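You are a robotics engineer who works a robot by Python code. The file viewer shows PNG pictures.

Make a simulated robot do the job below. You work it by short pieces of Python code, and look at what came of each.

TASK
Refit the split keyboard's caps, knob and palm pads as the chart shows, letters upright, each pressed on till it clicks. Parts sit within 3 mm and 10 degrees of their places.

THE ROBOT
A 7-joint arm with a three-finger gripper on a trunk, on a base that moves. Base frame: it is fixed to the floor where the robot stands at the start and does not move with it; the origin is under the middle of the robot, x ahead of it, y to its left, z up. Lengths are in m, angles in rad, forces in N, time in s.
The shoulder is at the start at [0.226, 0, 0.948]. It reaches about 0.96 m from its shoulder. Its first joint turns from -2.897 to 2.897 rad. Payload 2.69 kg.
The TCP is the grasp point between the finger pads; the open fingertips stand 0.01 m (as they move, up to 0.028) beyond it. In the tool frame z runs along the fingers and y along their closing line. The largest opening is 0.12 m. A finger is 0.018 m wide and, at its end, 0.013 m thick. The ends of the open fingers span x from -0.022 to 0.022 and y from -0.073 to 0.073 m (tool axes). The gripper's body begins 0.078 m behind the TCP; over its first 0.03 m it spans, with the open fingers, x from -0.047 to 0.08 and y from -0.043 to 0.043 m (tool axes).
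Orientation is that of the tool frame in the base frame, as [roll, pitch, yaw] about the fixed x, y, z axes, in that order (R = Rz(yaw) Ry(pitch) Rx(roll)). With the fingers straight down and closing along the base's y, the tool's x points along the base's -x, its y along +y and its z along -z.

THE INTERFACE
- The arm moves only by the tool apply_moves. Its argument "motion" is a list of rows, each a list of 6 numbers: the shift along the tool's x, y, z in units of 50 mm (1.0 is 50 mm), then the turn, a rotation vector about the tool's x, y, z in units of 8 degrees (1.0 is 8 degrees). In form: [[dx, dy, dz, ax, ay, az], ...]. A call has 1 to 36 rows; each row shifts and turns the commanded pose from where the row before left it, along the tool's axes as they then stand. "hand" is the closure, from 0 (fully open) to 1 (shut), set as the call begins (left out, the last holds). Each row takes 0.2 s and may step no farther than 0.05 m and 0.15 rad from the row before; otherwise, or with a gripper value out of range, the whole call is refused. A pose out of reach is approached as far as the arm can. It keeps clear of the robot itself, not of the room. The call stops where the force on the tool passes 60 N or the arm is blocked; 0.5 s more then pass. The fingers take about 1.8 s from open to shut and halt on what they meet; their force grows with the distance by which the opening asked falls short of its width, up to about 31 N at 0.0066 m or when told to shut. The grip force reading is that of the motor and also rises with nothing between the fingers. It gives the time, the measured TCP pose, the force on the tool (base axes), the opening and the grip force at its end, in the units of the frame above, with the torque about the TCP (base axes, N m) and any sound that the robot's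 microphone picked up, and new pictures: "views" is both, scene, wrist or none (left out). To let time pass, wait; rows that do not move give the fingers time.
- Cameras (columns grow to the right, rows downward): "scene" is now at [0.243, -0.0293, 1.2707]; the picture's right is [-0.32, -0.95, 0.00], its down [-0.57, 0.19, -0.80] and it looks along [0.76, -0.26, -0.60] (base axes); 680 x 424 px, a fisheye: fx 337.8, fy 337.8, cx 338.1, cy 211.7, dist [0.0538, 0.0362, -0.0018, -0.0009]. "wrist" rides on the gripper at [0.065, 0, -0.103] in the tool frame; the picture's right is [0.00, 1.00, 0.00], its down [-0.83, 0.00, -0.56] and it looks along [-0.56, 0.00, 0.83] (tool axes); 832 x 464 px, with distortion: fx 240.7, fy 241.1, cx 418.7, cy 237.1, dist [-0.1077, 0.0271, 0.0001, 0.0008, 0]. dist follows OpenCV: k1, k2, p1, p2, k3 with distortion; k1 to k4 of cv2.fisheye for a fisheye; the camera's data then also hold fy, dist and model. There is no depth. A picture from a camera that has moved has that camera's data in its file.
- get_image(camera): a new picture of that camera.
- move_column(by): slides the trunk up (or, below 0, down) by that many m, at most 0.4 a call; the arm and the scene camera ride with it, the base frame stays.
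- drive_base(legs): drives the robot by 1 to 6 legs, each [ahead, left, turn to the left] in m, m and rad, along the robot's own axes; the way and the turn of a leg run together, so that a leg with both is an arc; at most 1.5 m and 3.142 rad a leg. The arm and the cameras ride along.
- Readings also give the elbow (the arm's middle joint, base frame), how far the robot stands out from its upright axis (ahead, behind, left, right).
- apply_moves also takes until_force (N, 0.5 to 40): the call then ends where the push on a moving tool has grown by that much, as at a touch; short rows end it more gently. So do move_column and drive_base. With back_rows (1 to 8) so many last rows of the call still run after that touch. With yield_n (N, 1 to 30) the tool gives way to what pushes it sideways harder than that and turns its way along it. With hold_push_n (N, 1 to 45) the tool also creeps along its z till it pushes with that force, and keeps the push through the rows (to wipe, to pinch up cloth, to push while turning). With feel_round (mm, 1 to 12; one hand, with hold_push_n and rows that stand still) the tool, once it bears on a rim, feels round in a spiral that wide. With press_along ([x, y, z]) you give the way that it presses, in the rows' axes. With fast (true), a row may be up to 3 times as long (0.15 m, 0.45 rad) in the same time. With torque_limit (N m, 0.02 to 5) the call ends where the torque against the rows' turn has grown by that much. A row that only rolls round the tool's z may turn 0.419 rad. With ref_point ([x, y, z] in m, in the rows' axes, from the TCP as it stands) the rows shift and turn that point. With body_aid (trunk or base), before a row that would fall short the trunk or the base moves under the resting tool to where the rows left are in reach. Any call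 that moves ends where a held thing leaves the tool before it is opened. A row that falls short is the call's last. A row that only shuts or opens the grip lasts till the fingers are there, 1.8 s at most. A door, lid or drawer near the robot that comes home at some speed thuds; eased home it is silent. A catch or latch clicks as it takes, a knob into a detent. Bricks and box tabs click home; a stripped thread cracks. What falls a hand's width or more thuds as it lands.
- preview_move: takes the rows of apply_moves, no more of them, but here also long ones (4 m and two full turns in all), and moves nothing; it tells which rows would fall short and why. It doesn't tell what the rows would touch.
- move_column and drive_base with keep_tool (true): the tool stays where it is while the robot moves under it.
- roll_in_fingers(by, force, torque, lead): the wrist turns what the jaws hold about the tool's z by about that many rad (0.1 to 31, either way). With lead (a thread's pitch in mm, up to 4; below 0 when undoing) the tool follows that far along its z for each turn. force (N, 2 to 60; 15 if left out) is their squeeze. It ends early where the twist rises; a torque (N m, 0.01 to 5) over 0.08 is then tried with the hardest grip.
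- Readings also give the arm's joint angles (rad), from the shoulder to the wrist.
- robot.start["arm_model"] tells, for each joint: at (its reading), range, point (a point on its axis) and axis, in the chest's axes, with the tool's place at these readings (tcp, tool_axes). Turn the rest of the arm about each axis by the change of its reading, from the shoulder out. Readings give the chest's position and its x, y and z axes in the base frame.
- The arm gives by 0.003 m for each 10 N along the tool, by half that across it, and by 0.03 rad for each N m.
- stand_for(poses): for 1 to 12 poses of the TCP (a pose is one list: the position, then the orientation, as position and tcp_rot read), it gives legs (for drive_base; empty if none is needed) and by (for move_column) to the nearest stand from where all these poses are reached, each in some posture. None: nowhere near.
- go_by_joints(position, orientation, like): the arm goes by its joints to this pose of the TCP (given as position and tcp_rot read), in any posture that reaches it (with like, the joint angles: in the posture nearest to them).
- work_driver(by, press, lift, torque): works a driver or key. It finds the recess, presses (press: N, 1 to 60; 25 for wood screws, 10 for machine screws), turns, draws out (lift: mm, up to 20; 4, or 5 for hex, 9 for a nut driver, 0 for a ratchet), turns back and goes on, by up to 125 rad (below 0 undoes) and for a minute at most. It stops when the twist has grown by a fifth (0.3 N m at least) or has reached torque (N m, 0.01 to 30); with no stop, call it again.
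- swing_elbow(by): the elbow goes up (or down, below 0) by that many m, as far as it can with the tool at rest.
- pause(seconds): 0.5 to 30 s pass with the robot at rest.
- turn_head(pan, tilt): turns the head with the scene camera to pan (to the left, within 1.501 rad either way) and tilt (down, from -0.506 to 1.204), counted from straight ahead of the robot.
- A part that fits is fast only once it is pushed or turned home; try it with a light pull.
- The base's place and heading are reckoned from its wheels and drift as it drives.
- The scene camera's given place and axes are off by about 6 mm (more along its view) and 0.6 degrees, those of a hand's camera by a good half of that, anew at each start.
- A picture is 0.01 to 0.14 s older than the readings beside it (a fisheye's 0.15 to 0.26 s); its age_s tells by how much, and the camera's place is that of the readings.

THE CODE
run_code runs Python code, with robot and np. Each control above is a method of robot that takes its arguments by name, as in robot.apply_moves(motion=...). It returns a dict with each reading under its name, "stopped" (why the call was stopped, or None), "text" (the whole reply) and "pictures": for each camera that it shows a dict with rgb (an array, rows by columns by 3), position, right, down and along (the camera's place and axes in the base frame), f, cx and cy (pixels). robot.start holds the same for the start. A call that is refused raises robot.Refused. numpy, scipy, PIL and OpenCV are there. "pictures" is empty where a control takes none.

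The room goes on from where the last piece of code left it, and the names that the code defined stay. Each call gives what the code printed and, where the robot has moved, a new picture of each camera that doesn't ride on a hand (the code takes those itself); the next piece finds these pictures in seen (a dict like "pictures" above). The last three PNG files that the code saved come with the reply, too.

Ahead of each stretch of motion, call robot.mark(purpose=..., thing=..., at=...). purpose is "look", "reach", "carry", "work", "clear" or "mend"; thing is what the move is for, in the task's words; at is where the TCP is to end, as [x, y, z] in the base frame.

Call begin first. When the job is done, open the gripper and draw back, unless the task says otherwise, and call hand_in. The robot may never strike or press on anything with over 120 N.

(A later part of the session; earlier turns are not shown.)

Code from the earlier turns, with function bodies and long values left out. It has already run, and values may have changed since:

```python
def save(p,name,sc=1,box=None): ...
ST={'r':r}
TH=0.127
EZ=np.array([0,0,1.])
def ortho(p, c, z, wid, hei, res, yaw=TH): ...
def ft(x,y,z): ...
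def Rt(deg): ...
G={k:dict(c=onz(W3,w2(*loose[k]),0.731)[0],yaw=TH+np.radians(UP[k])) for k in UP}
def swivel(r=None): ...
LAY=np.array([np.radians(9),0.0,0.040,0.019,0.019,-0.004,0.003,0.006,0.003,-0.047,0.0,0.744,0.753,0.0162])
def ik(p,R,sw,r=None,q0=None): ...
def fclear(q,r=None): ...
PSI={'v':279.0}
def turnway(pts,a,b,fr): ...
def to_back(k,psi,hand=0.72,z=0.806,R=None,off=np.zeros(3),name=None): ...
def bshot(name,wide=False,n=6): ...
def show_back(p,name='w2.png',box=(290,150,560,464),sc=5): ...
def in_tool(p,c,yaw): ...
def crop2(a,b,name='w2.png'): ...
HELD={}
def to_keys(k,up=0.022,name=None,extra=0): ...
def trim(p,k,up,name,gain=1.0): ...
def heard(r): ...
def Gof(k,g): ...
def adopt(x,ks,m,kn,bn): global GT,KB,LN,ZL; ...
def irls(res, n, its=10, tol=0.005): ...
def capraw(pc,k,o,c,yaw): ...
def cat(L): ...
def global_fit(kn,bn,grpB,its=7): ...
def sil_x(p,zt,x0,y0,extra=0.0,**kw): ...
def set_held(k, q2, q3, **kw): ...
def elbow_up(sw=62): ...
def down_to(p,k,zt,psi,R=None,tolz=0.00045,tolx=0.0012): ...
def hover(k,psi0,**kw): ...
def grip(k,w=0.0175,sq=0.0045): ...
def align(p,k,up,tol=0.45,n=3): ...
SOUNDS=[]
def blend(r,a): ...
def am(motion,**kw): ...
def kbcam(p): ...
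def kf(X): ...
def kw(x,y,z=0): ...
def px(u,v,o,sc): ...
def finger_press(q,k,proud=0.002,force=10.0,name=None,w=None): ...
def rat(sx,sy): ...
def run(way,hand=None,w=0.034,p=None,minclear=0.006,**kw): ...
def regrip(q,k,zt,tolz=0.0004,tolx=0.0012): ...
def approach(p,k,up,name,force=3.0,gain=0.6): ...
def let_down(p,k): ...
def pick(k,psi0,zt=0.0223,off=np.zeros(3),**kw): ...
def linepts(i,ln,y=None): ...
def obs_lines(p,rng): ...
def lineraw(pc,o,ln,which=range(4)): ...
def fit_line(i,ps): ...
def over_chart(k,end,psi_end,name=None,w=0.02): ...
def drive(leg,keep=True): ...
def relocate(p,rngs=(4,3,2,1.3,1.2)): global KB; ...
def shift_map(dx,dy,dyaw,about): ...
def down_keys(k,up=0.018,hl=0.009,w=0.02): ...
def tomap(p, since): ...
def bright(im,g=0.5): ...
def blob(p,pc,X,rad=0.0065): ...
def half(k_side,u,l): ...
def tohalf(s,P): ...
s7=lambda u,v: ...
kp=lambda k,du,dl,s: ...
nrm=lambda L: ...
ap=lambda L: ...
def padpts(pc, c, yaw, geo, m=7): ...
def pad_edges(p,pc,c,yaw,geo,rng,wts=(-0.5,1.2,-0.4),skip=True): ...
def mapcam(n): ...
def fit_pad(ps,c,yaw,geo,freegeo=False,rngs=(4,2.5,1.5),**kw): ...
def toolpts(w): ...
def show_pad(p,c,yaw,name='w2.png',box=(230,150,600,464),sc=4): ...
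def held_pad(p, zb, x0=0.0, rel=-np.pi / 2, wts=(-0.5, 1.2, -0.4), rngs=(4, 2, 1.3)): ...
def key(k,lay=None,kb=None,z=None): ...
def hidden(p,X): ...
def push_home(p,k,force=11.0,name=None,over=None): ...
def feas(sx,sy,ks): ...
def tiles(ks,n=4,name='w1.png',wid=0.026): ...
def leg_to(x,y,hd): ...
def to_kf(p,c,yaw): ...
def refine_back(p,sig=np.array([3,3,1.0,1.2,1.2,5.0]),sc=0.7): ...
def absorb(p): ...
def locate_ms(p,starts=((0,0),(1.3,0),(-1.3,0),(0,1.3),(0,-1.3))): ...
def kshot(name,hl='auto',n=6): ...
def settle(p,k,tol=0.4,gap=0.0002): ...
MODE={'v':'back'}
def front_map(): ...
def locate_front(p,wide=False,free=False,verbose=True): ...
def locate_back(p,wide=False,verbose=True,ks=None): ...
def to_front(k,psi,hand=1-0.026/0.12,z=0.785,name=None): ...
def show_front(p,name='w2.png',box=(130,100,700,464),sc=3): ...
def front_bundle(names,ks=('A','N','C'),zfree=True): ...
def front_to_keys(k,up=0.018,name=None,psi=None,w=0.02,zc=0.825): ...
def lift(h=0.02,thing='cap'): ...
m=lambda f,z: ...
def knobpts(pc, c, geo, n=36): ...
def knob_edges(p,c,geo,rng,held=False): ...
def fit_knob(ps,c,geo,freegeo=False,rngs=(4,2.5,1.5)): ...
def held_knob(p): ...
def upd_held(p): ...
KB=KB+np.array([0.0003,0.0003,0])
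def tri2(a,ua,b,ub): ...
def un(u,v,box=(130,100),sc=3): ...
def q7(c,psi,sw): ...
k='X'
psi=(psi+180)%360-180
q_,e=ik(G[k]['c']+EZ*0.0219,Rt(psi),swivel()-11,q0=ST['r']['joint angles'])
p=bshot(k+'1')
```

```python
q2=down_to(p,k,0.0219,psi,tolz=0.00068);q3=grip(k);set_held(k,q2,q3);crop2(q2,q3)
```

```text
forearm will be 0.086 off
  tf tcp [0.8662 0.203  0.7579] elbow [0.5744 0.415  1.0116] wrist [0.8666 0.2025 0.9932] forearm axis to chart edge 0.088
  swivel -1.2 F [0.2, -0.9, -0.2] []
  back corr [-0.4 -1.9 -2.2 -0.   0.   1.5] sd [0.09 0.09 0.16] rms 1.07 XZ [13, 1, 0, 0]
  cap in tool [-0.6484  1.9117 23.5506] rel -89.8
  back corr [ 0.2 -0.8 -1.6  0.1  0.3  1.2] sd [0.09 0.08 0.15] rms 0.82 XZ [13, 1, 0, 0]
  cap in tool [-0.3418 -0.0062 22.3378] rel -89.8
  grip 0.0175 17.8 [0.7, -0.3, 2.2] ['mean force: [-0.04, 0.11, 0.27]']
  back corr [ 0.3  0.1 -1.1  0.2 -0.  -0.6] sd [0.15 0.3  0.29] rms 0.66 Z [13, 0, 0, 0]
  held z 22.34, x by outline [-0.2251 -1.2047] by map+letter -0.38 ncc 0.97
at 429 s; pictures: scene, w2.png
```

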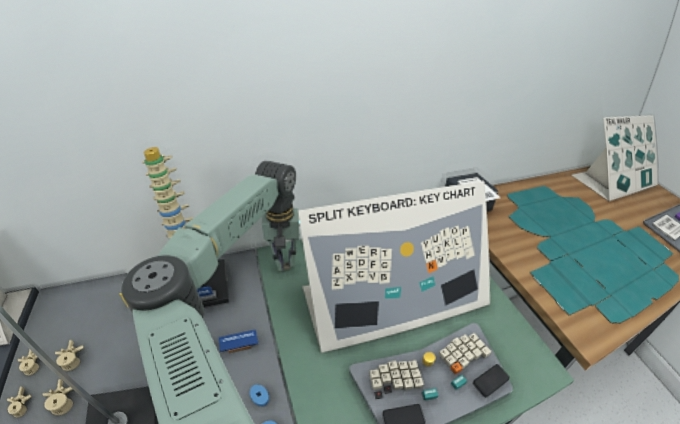

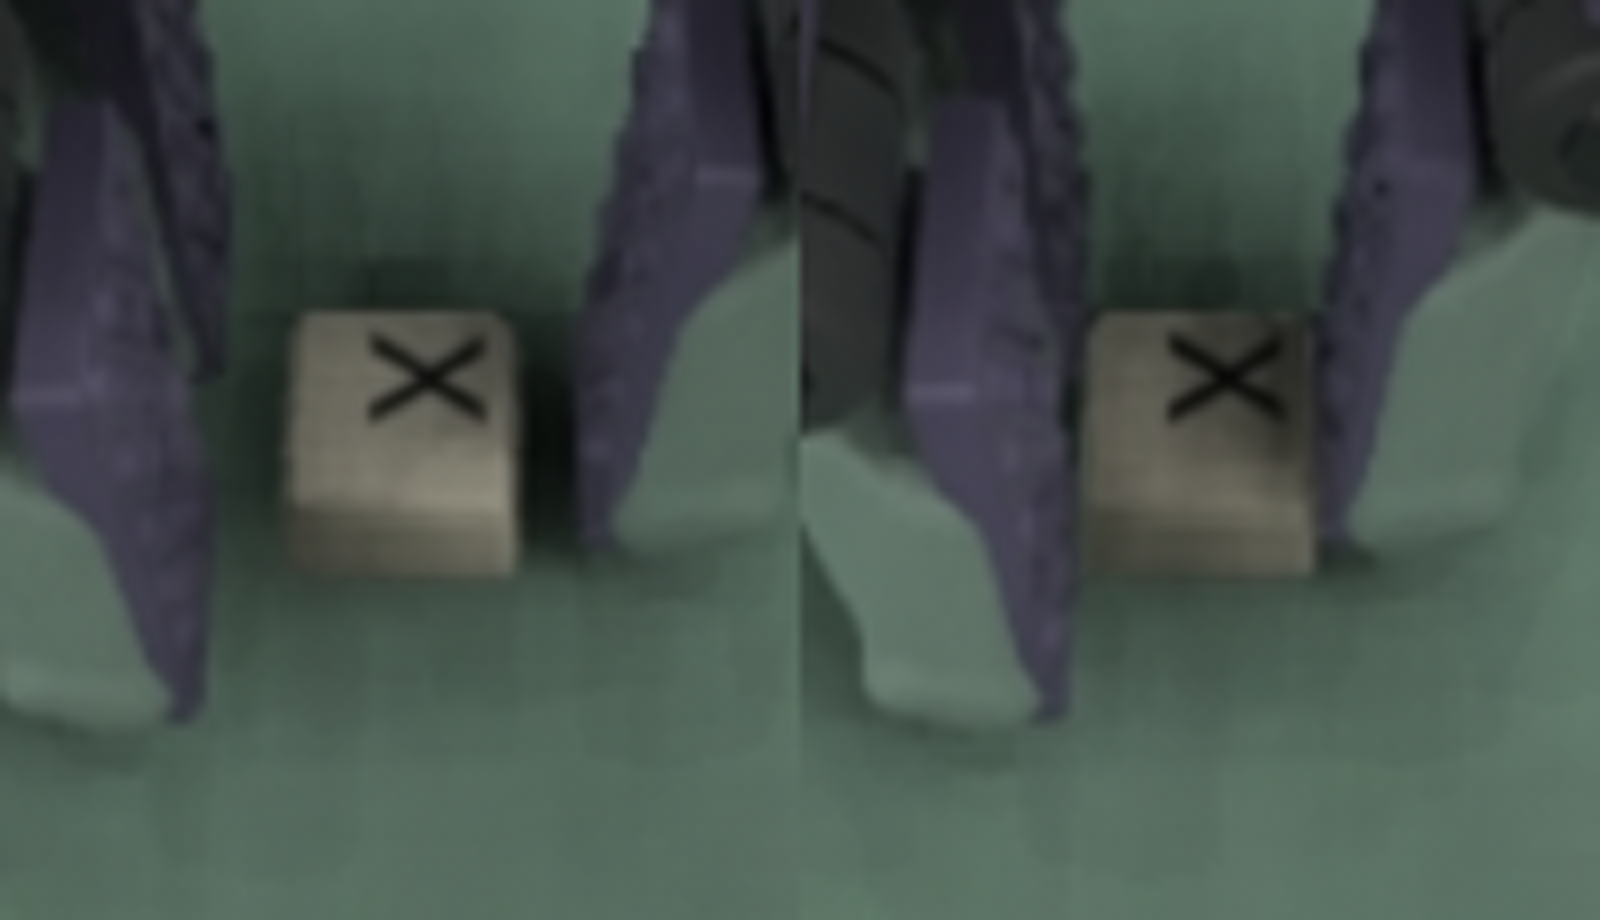

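```python
assert q3['r']['grip_width']>0.017
HELD['t0'][0]-=0.0002
p=to_keys(k,up=0.018);p=approach(p,k,0.0043,k+'5',gain=0.4);p=settle(p,k,0.68)
save(p['rgb'][::-1,::-1],'w1.png',4,(300,150,540,420))
```

```text
rows 22 {'chart': 0.029, 'wall': 0.047, 'gusset': 0.076, 'printer': 0.482} 
  t 433.5 err [-0.6917  0.9633 -1.177 ] F [-1.0, 0.4, -0.2] w 0.0175 17.8 q [-0.497, 1.866, 1.698, 2.438, 1.473, 1.265, -0.15]
  kb shift [-1.26 -0.55 -1.26] dz 0.02 scores [164, 87, 164, 78, 164]
  held at [-0.6469  0.389  22.3388] rel -90.1 ncc 0.98
  cap off: tool x -0.82 y -0.15, above seat 17.45 mm, yaw -0.06 deg, tilt [ 0.0732 -0.0511]
  cap off: tool x -0.82 y -0.15, above seat 17.45 mm, yaw -0.06 deg, tilt [ 0.0732 -0.0511]
  F [-0.2, -0.4, -0.3] []
  kb shift [-0.37  0.99 -2.73] dz -0.57 scores [139, 139, 137, 139, 83]
  held at [-0.6278  0.3869 22.3388] rel -90.1 ncc 0.98
  cap off: tool x 1.08 y -0.48, above seat 5.72 mm, yaw 0.11 deg, tilt [ 0.0895 -0.0658]
  cmd [-0.7396  0.31    2.0117] F [-0.5, -0.4, 0.7] [-0.483, 1.848, 1.742, 2.436, 1.518, 1.25, -0.162]
  kb shift [ 0.29 -0.83 -2.92] dz 0.01 scores [148, 148, 81, 79, 148]
  held at [-0.6309  0.3925 22.3388] rel -90.1 ncc 0.98
  cap off: tool x -0.34 y 0.05, above seat 3.01 mm, yaw -0.00 deg, tilt [ 0.0913 -0.2752]
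at 435 s; pictures: scene, w1.png
```

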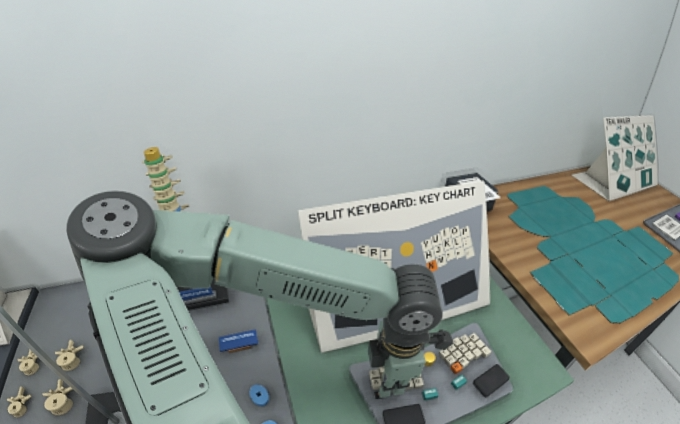

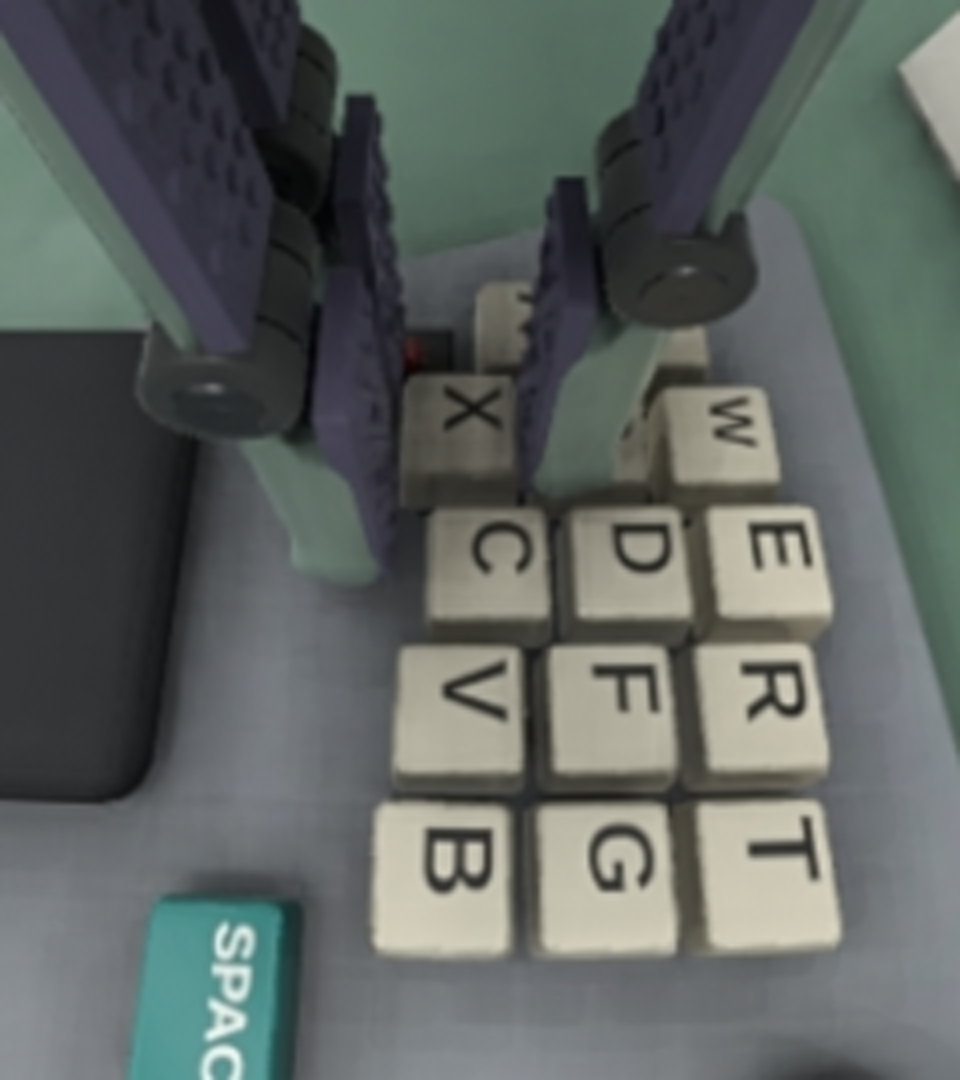

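```python
q,ok=let_down(p,k);print(ok)
if ok:
    p,ok=finger_press(q,k);print(ok);save(p['rgb'][::-1,::-1],'w1.png',4,(300,150,540,420))
```

```text
kb shift [ 0.36 -0.77 -1.4 ] dz -0.09 scores [148, 148, 83, 77, 147]
  if resting 1.8 proud: off [ 0.2771 -0.0449] turned -0.2 ncc 0.97
True
  >>> heard: snap
STOPPED stopped in row 10: the force on the tool changed by as much as was asked; the commanded pose now lies on the row's line, as far along as the tool got
  F [0.8, 0.1, 1.6] [0.03, -0.03, 0.02] ['heard: snap', 'stopped in row 10:']
  kb shift [-1.06  0.7  -2.96] dz -0.43 scores [171, 55, 171, 171, 103]
  tip over seat [0.4943 0.4694 0.1357]
True
at 439 s; pictures: scene, w2.png, w1.png
```

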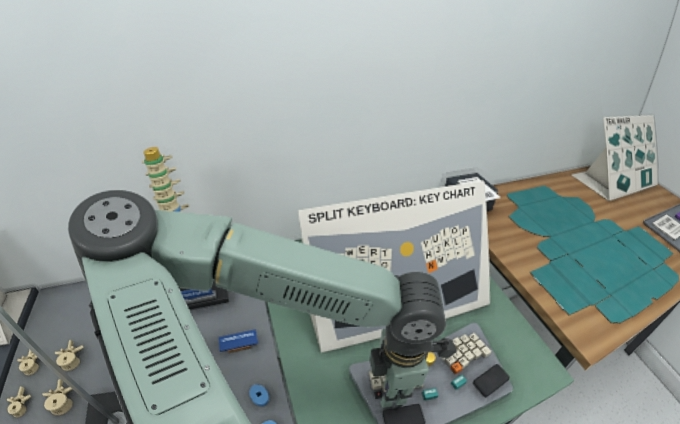

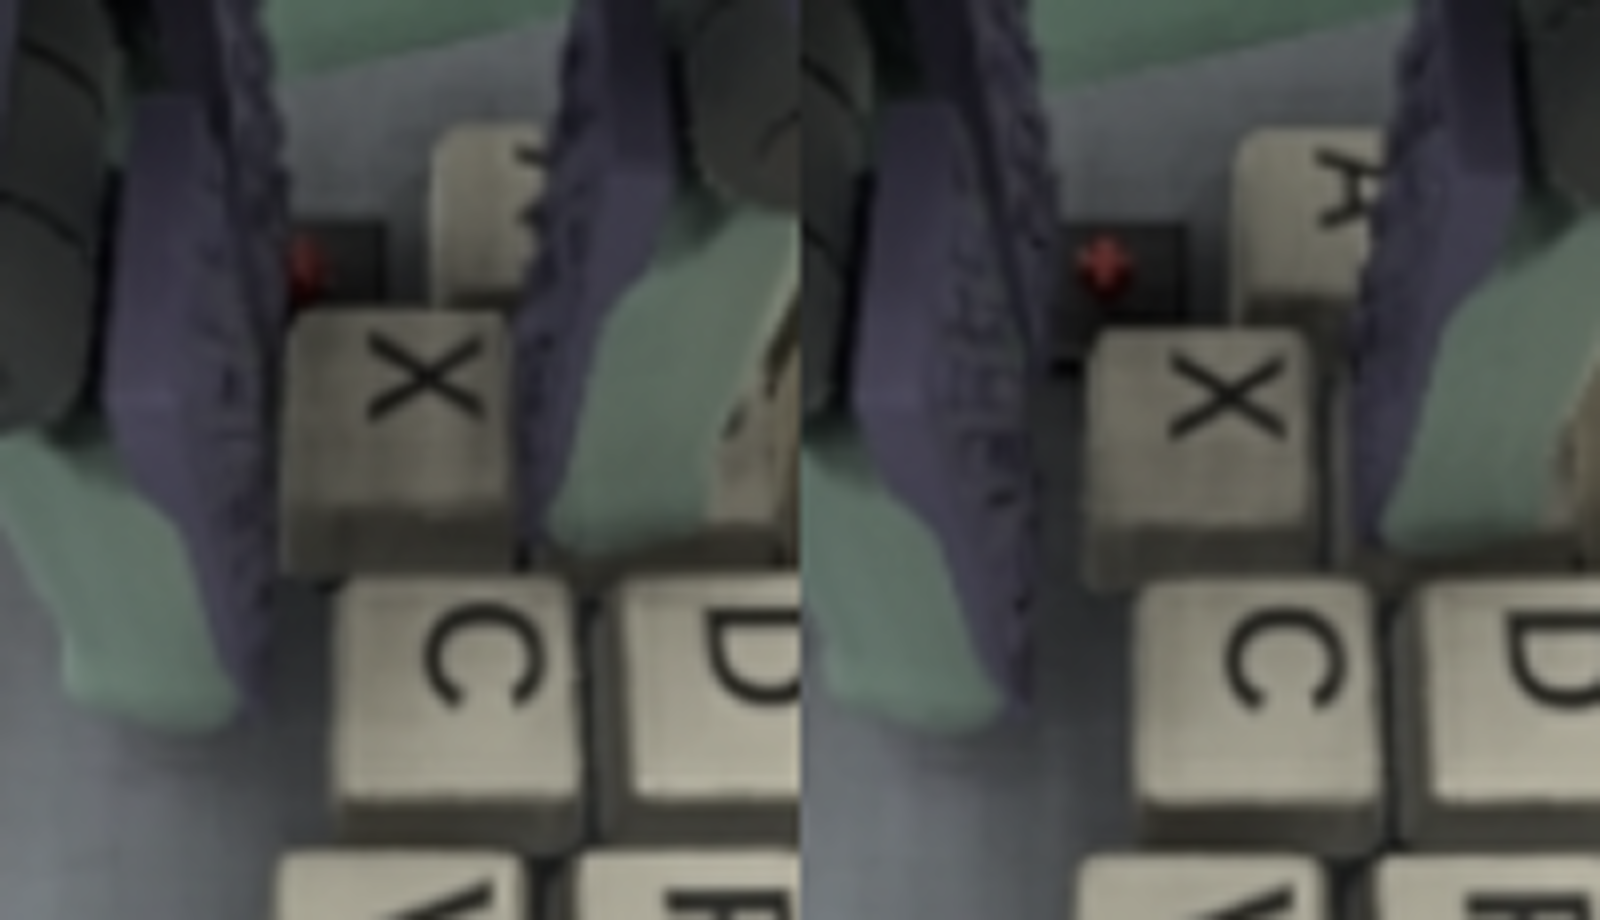

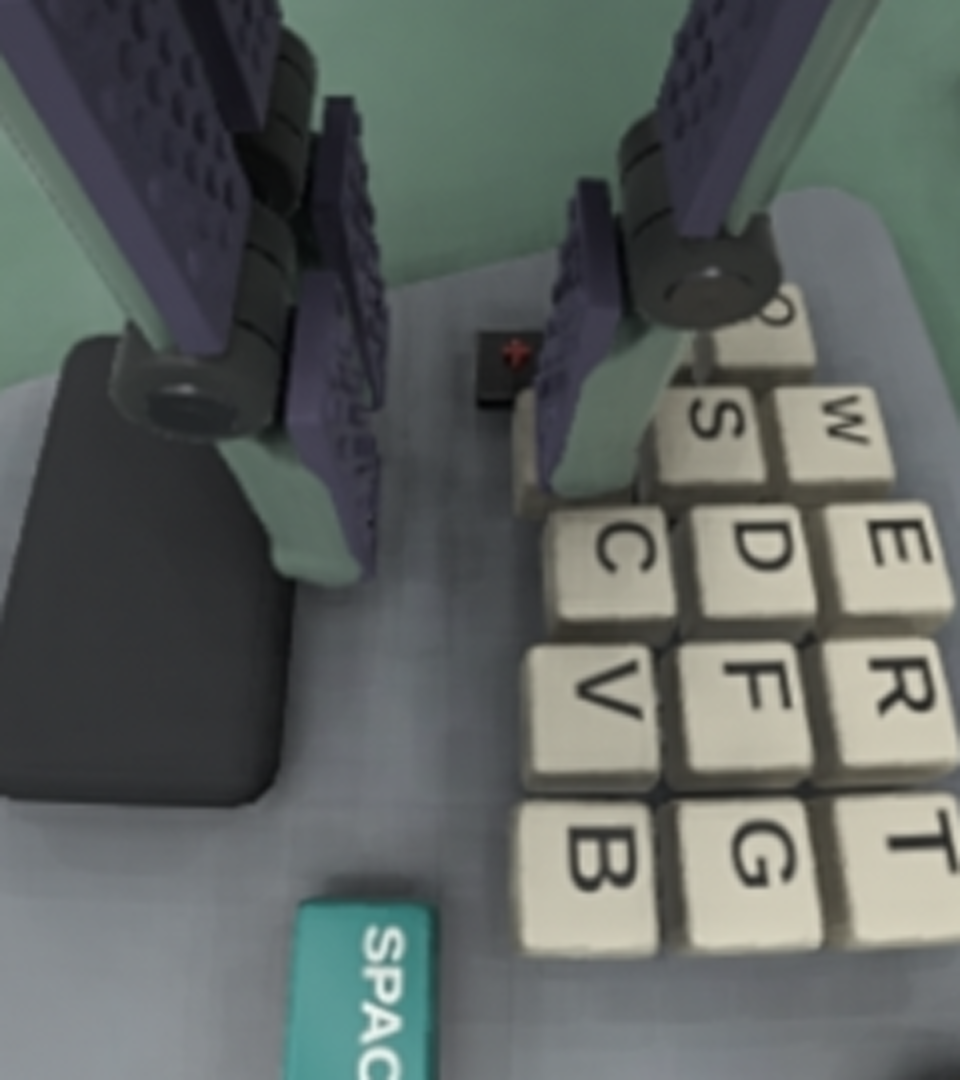

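```python
k='Z';psi=np.degrees(G[k]['yaw']-TH)+90
q_,e=ik(np.r_[G[k]['c'][:2],0.806],Rt(psi),-3,q0=[-0.3,1.56,1.55,0.9,1.58,1.58,0.2]);print(psi,e,fclear(q_));assert fclear(q_)>0.047
p,psi=hover(k,115);show_back(p,box=(200,120,640,464),sc=3)
```

```text
115.10812397531208 4.440892098500626e-15 0.05351405713352081
  rows 21 {'chart': 0.027, 'wall': 0.057, 'gusset': 0.068, 'printer': 0.284} 
  t 443.8 err [-2.1562  0.4307 -1.    ] F [0.0, -0.2, -0.5] w 0.0259 0.1 q [-0.079, 1.648, 1.712, 0.942, 1.426, 1.504, 0.272]
  tf tcp [0.8519 0.0444 0.805 ] elbow [0.5918 0.2958 1.0604] wrist [0.8529 0.046  1.041 ] forearm axis to chart edge 0.069
  elbow up 0.096 swivel 58.6  []
  back corr [-0.6 -1.4 -0.2 -1.   0.5  0.3] sd [0.13 0.13 0.2 ] rms 1.23 Z [17, 21, 0, 0]
  cap in tool (array([ 0.0022, -0.0018,  0.0731]), np.float64(-1.5684231917211795))
at 446 s; pictures: scene, w2.png
```

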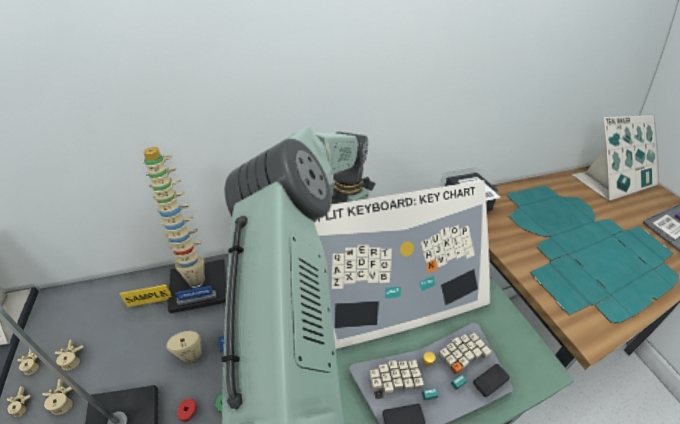

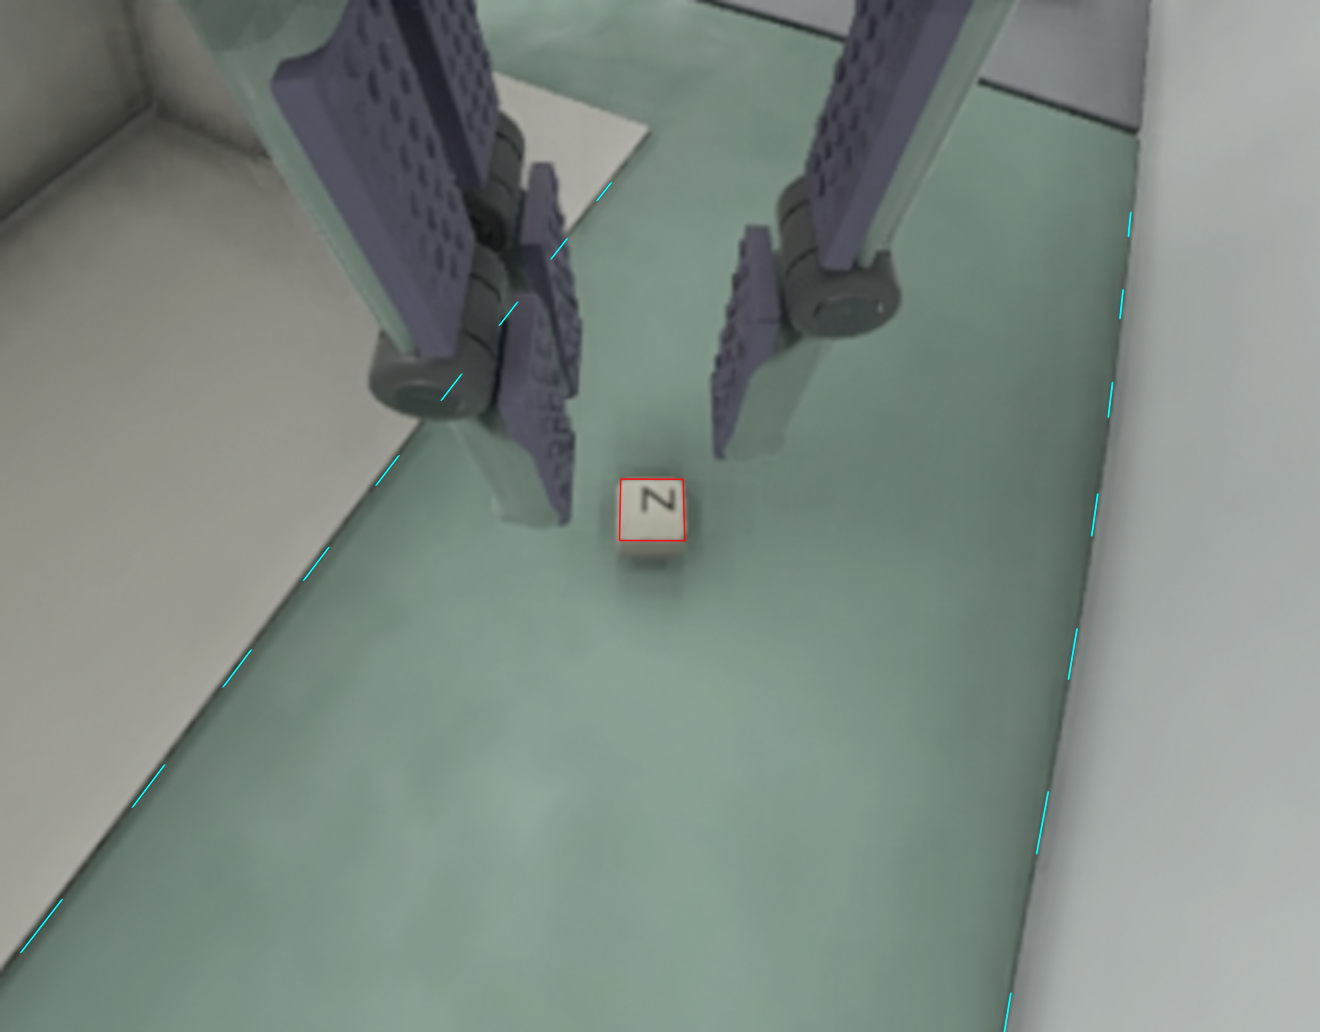

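```python
q2=down_to(p,k,0.0219,psi,tolz=0.00068);q3=grip(k);set_held(k,q2,q3);crop2(q2,q3)
```

```text
forearm will be 0.060 off
  tf tcp [0.8567 0.0436 0.755 ] elbow [0.5824 0.2493 1.1048] wrist [0.857  0.043  0.9911] forearm axis to chart edge 0.059
  swivel 46.9 F [-0.4, 0.5, 0.7] []
  back corr [-0.7 -0.4 -0.1 -1.3  1.6 -0.8] sd [0.08 0.1  0.14] rms 1.15 Z [10, 16, 0, 0]
  cap in tool [-0.9701  1.3    22.0367] rel -89.9
  grip 0.0176 17.8 [0.0, 0.2, 0.1] ['mean force: [-0.01, -0.17, -0.03]']
  back corr [-1.4 -0.2  0.  -0.4  0.1  0.7] sd [0.21 1.19 0.14] rms 0.71  [11, 15, 0, 0]
  held z 21.90, x by outline [-0.705  -0.9081] by map+letter -0.93 ncc 0.98
at 448 s; pictures: scene, w2.png
```

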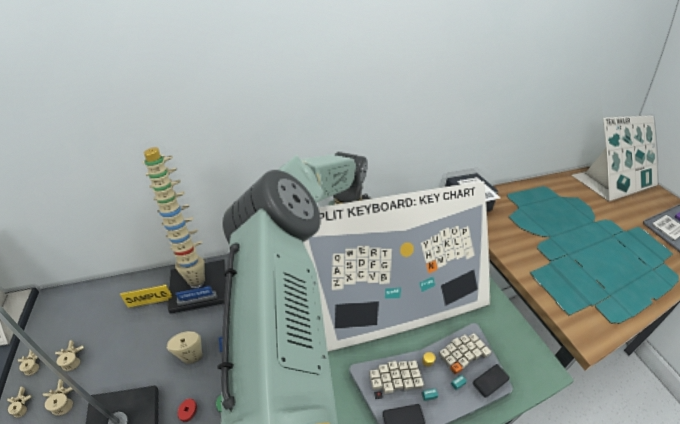

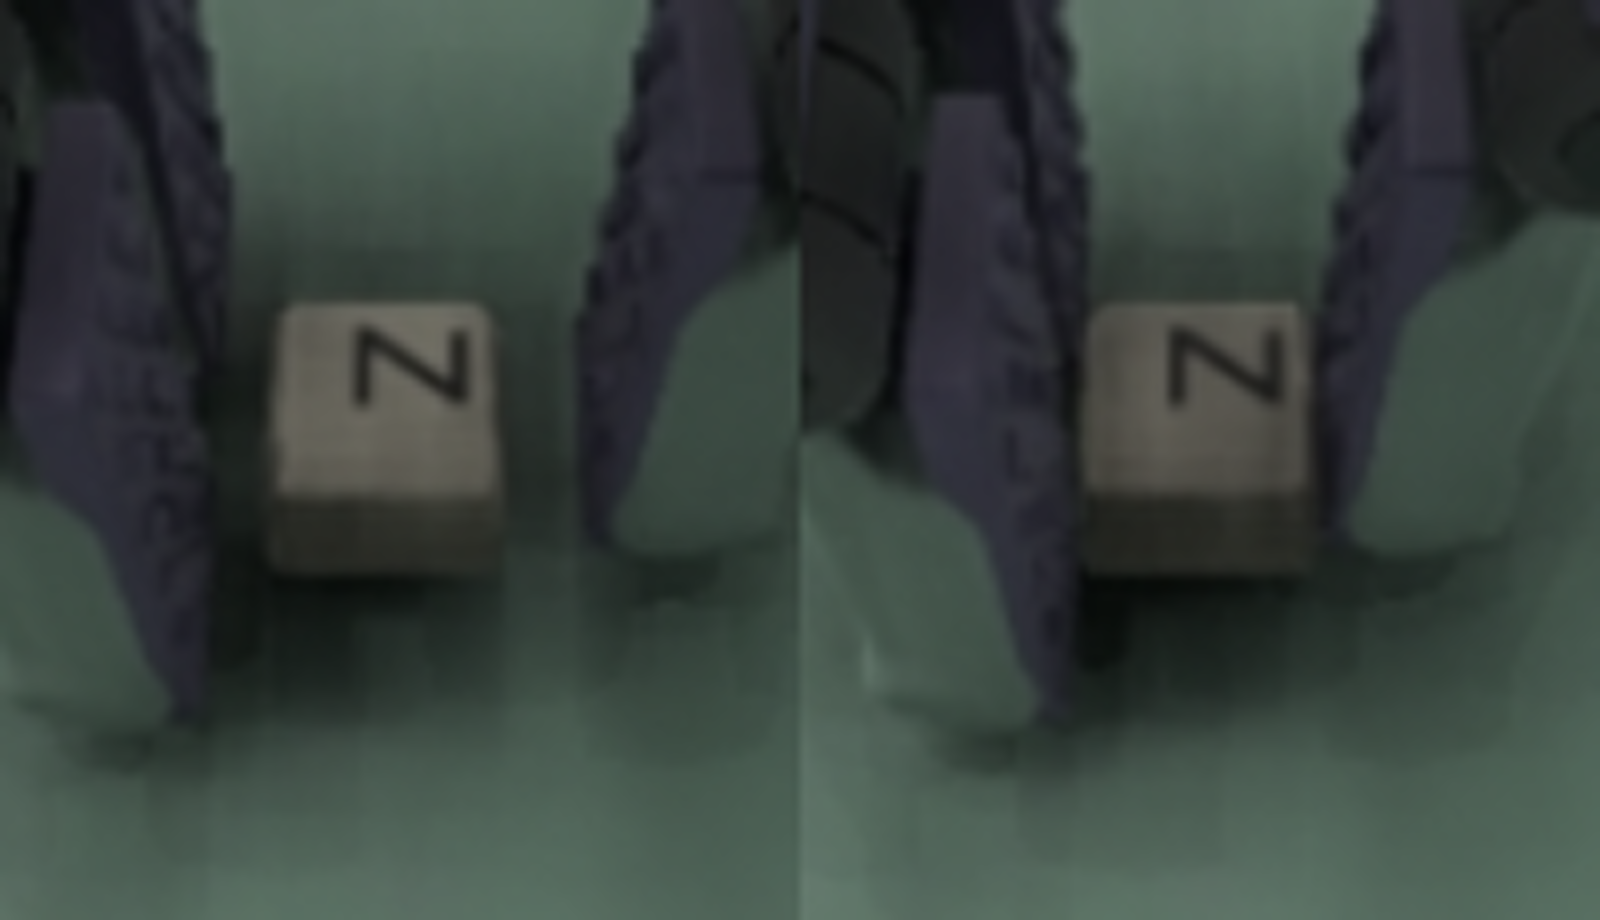

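```python
assert q3['r']['grip_width']>0.017
HELD['t0'][0]-=0.0001
p=to_keys(k,up=0.018);p=approach(p,k,0.0046,k+'5',gain=0.4);p=settle(p,k,0.66)
save(p['rgb'][::-1,::-1],'w1.png',4,(300,150,540,420))
```

```text
rows 22 {'chart': 0.03, 'wall': 0.054, 'gusset': 0.07, 'printer': 0.282} 
  t 452.5 err [ 0.4856 -1.1754  0.9625] F [0.1, -0.7, 0.1] w 0.0176 17.9 q [-0.567, 1.772, 1.651, 2.482, 1.508, 1.367, -0.145]
  kb shift [ 0.23 -0.21 -2.52] dz 0.85 scores [209, 209, 111, 209, 209]
  held at [-0.9657  0.3368 21.8993] rel -89.9 ncc 0.98
  cap off: tool x 1.07 y 0.02, above seat 18.89 mm, yaw 0.07 deg, tilt [-0.0308 -0.0249]
  cap off: tool x 1.07 y 0.02, above seat 18.89 mm, yaw 0.07 deg, tilt [-0.0308 -0.0249]
  F [1.2, 0.2, 0.2] []
  kb shift [-0.68  1.42 -1.13] dz 0.20 scores [110, 202, 110, 202, 115]
  held at [-0.9697  0.3396 21.8993] rel -90.0 ncc 0.99
  cap off: tool x 0.20 y -0.43, above seat 3.95 mm, yaw 0.08 deg, tilt [0.0308 0.0783]
at 454 s; pictures: scene, w1.png
```

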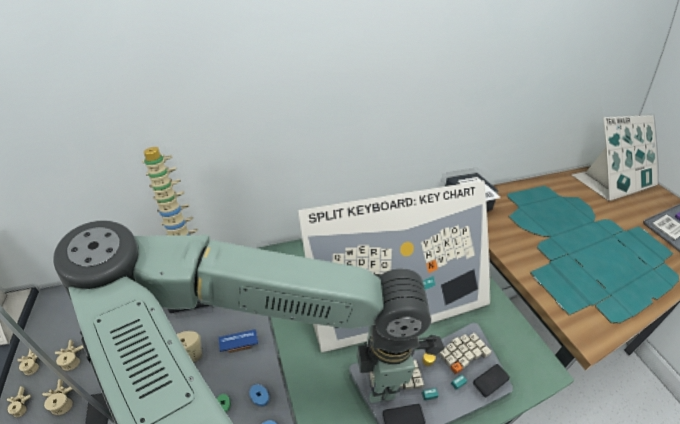

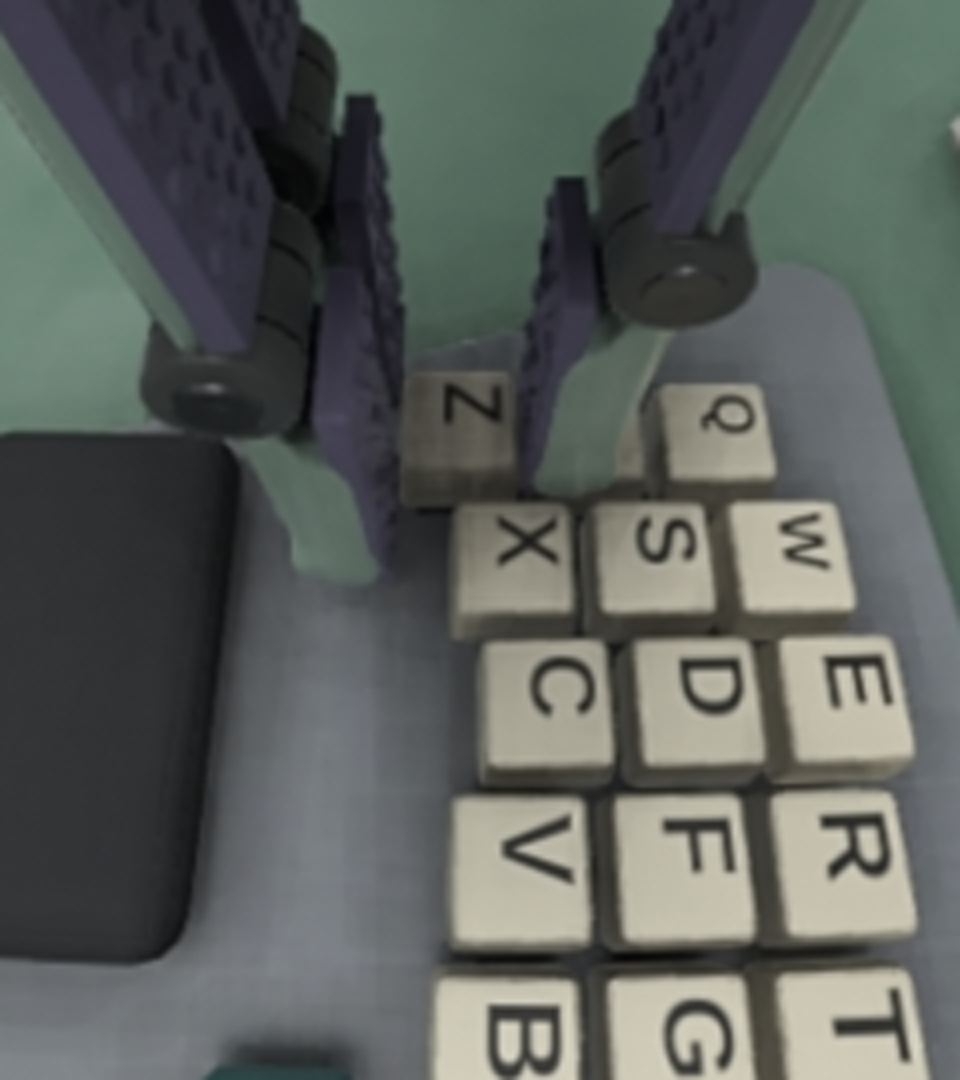

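```python
q,ok=let_down(p,k);print(ok)
if ok:
    p,ok=finger_press(q,k);print(ok,ST['r']['joint angles']);save(p['rgb'][::-1,::-1],'w1.png',4,(300,150,540,420))
```

```text
kb shift [-0.66  1.44 -0.83] dz 0.15 scores [112, 71, 113, 203, 116]
  if resting 1.8 proud: off [0.3569 0.1134] turned 0.2 ncc 0.97
True
  >>> heard: snap
  F [0.1, 0.9, 7.6] [0.03, -0.14, 0.02] ['heard: snap']
  kb shift [-1.28 -0.01 -2.56] dz -0.78 scores [226, 5, 226, 226]
  tip over seat [ 0.0082 -0.5109 -0.3614]
True [-0.559, 1.756, 1.7, 2.519, 1.555, 1.347, -0.192]
at 457 s; pictures: scene, w2.png, w1.png
```

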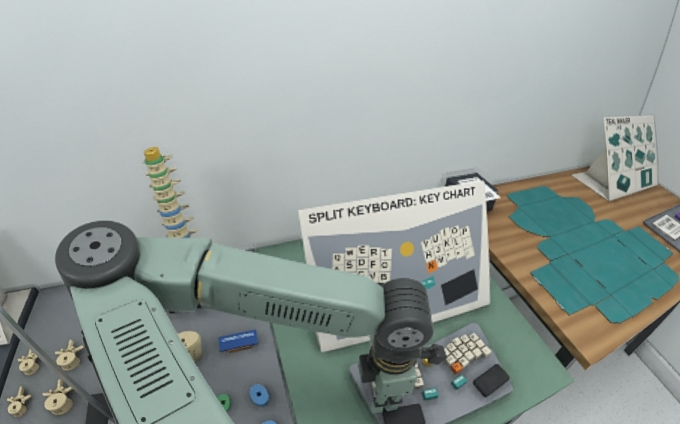

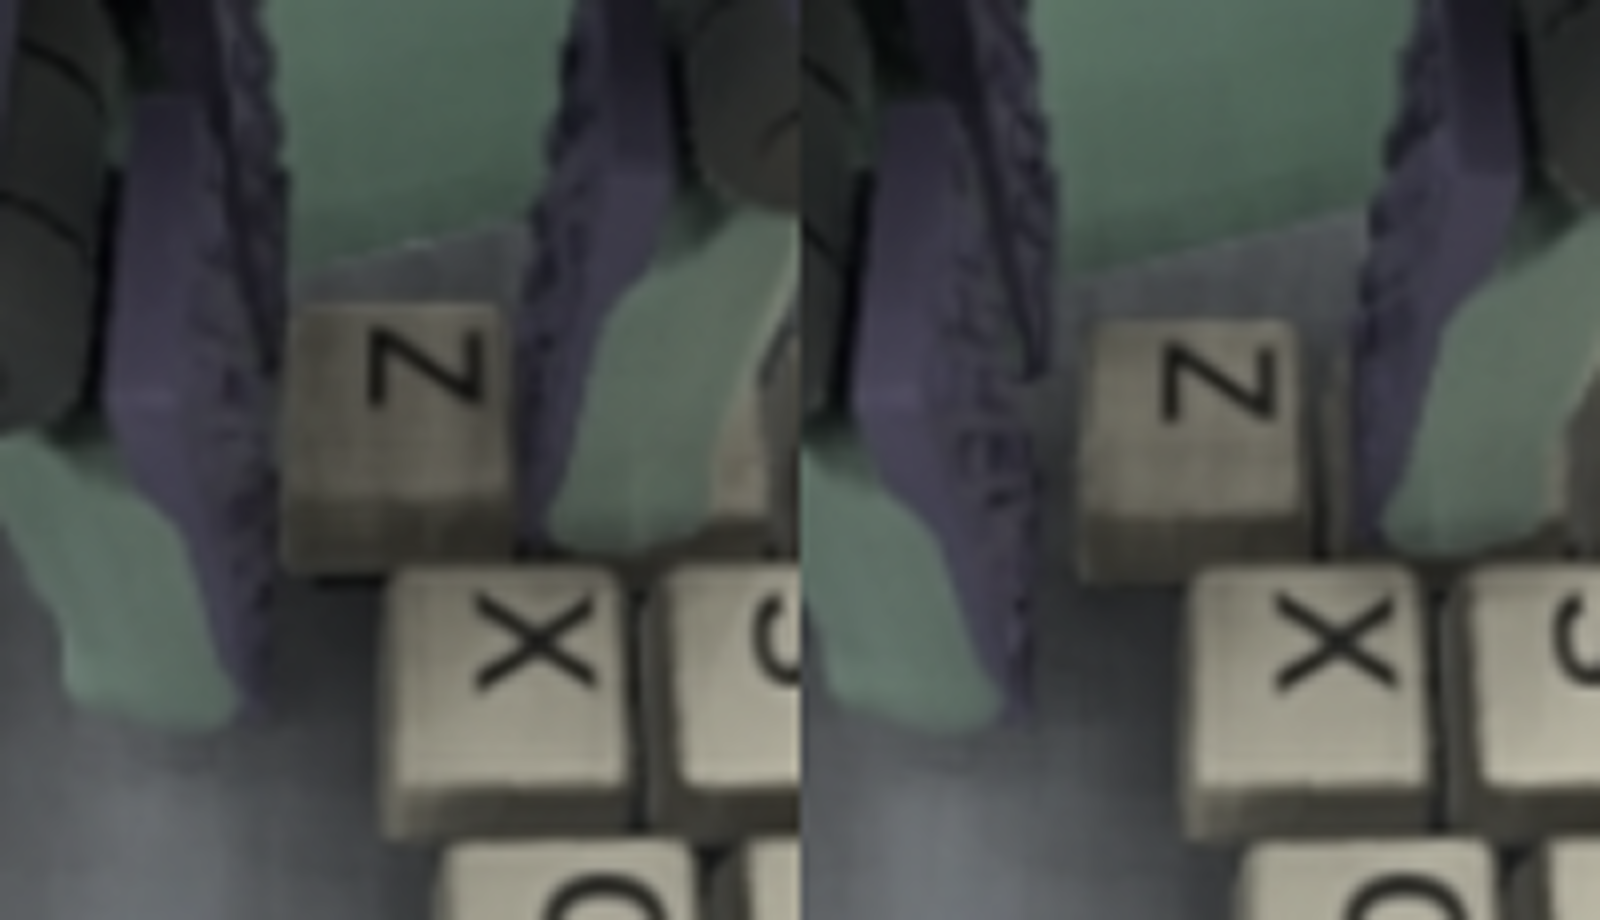

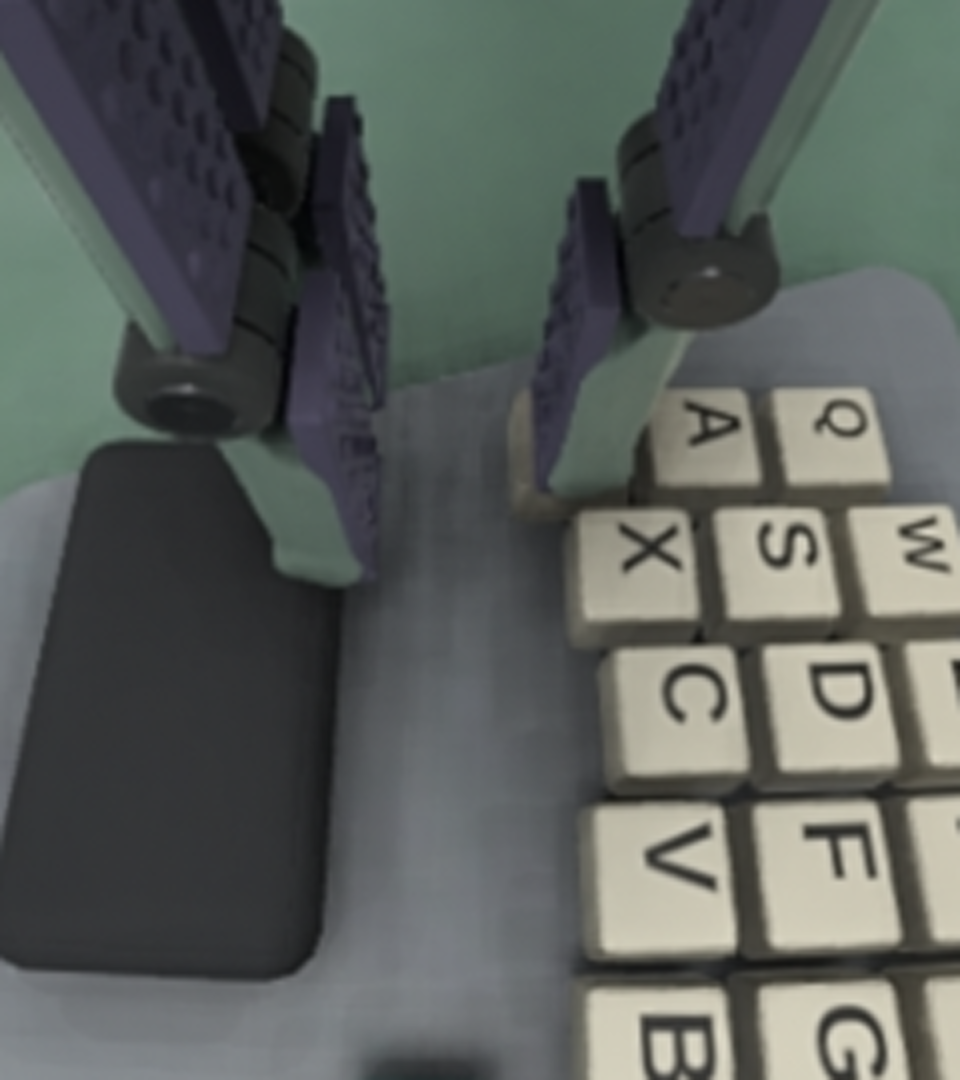

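```python
end=ft(0.485,0.0,0.915)
robot.mark(purpose='clear',thing='split keyboard',at=[float(v) for v in end])
r=robot.apply_moves(motion=[[0,0,-0.2,0,0,0],[0,0,-0.4,0,0,0]]);ST['r']=r;print(heard(r))
run(turnway([end],PSI['v'],0,(1,)),hand=0.0,w=0.12);PSI['v']=0
p=kshot('final',None,8);save(p['rgb'][::-1,::-1],'w2.png',2)
im,_=ortho(kbcam(p),kw(-0.03,0),LAY[12],0.33,0.18,0.0002,KB[2]);save(im,'w1.png')
print(SOUNDS)
```

```text
[]
  rows 12 {'chart': 0.087, 'wall': 0.423, 'gusset': 0.173, 'printer': 0.405} 
  t 460.4 err [-0.794  -0.2296  0.8   ] F [-0.6, -0.1, 0.1] w 0.1196 0.0 q [-0.23, 1.778, 1.363, 2.124, 1.279, 1.63, 1.21]
  kb shift [-0.02  0.27  0.07] dz -0.80 scores [545, 545, 545, 545, 545]
[(87.9, 'heard: snap'), (112.2, 'heard: snap'), (130.9, 'heard: snap'), (153.1, 'heard: snap'), (172.3, 'heard: snap'), (197.8, 'heard: snap'), (226.9, 'heard: snap'), (248.9, 'heard: snap'), (269.6, 'heard: snap'), (293.1, 'heard: snap'), (309.3, 'heard: snap'), (323.3, 'heard: snap'), (344.2, 'heard: snap'), (370.0, 'heard: snap'), (388.9, 'heard: snap'), (402.0, 'heard: snap'), (420.7, 'heard: snap'), (438.6, 'heard: snap'), (456.9, 'heard: snap')]
at 460 s; pictures: scene, w2.png, w1.png
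```

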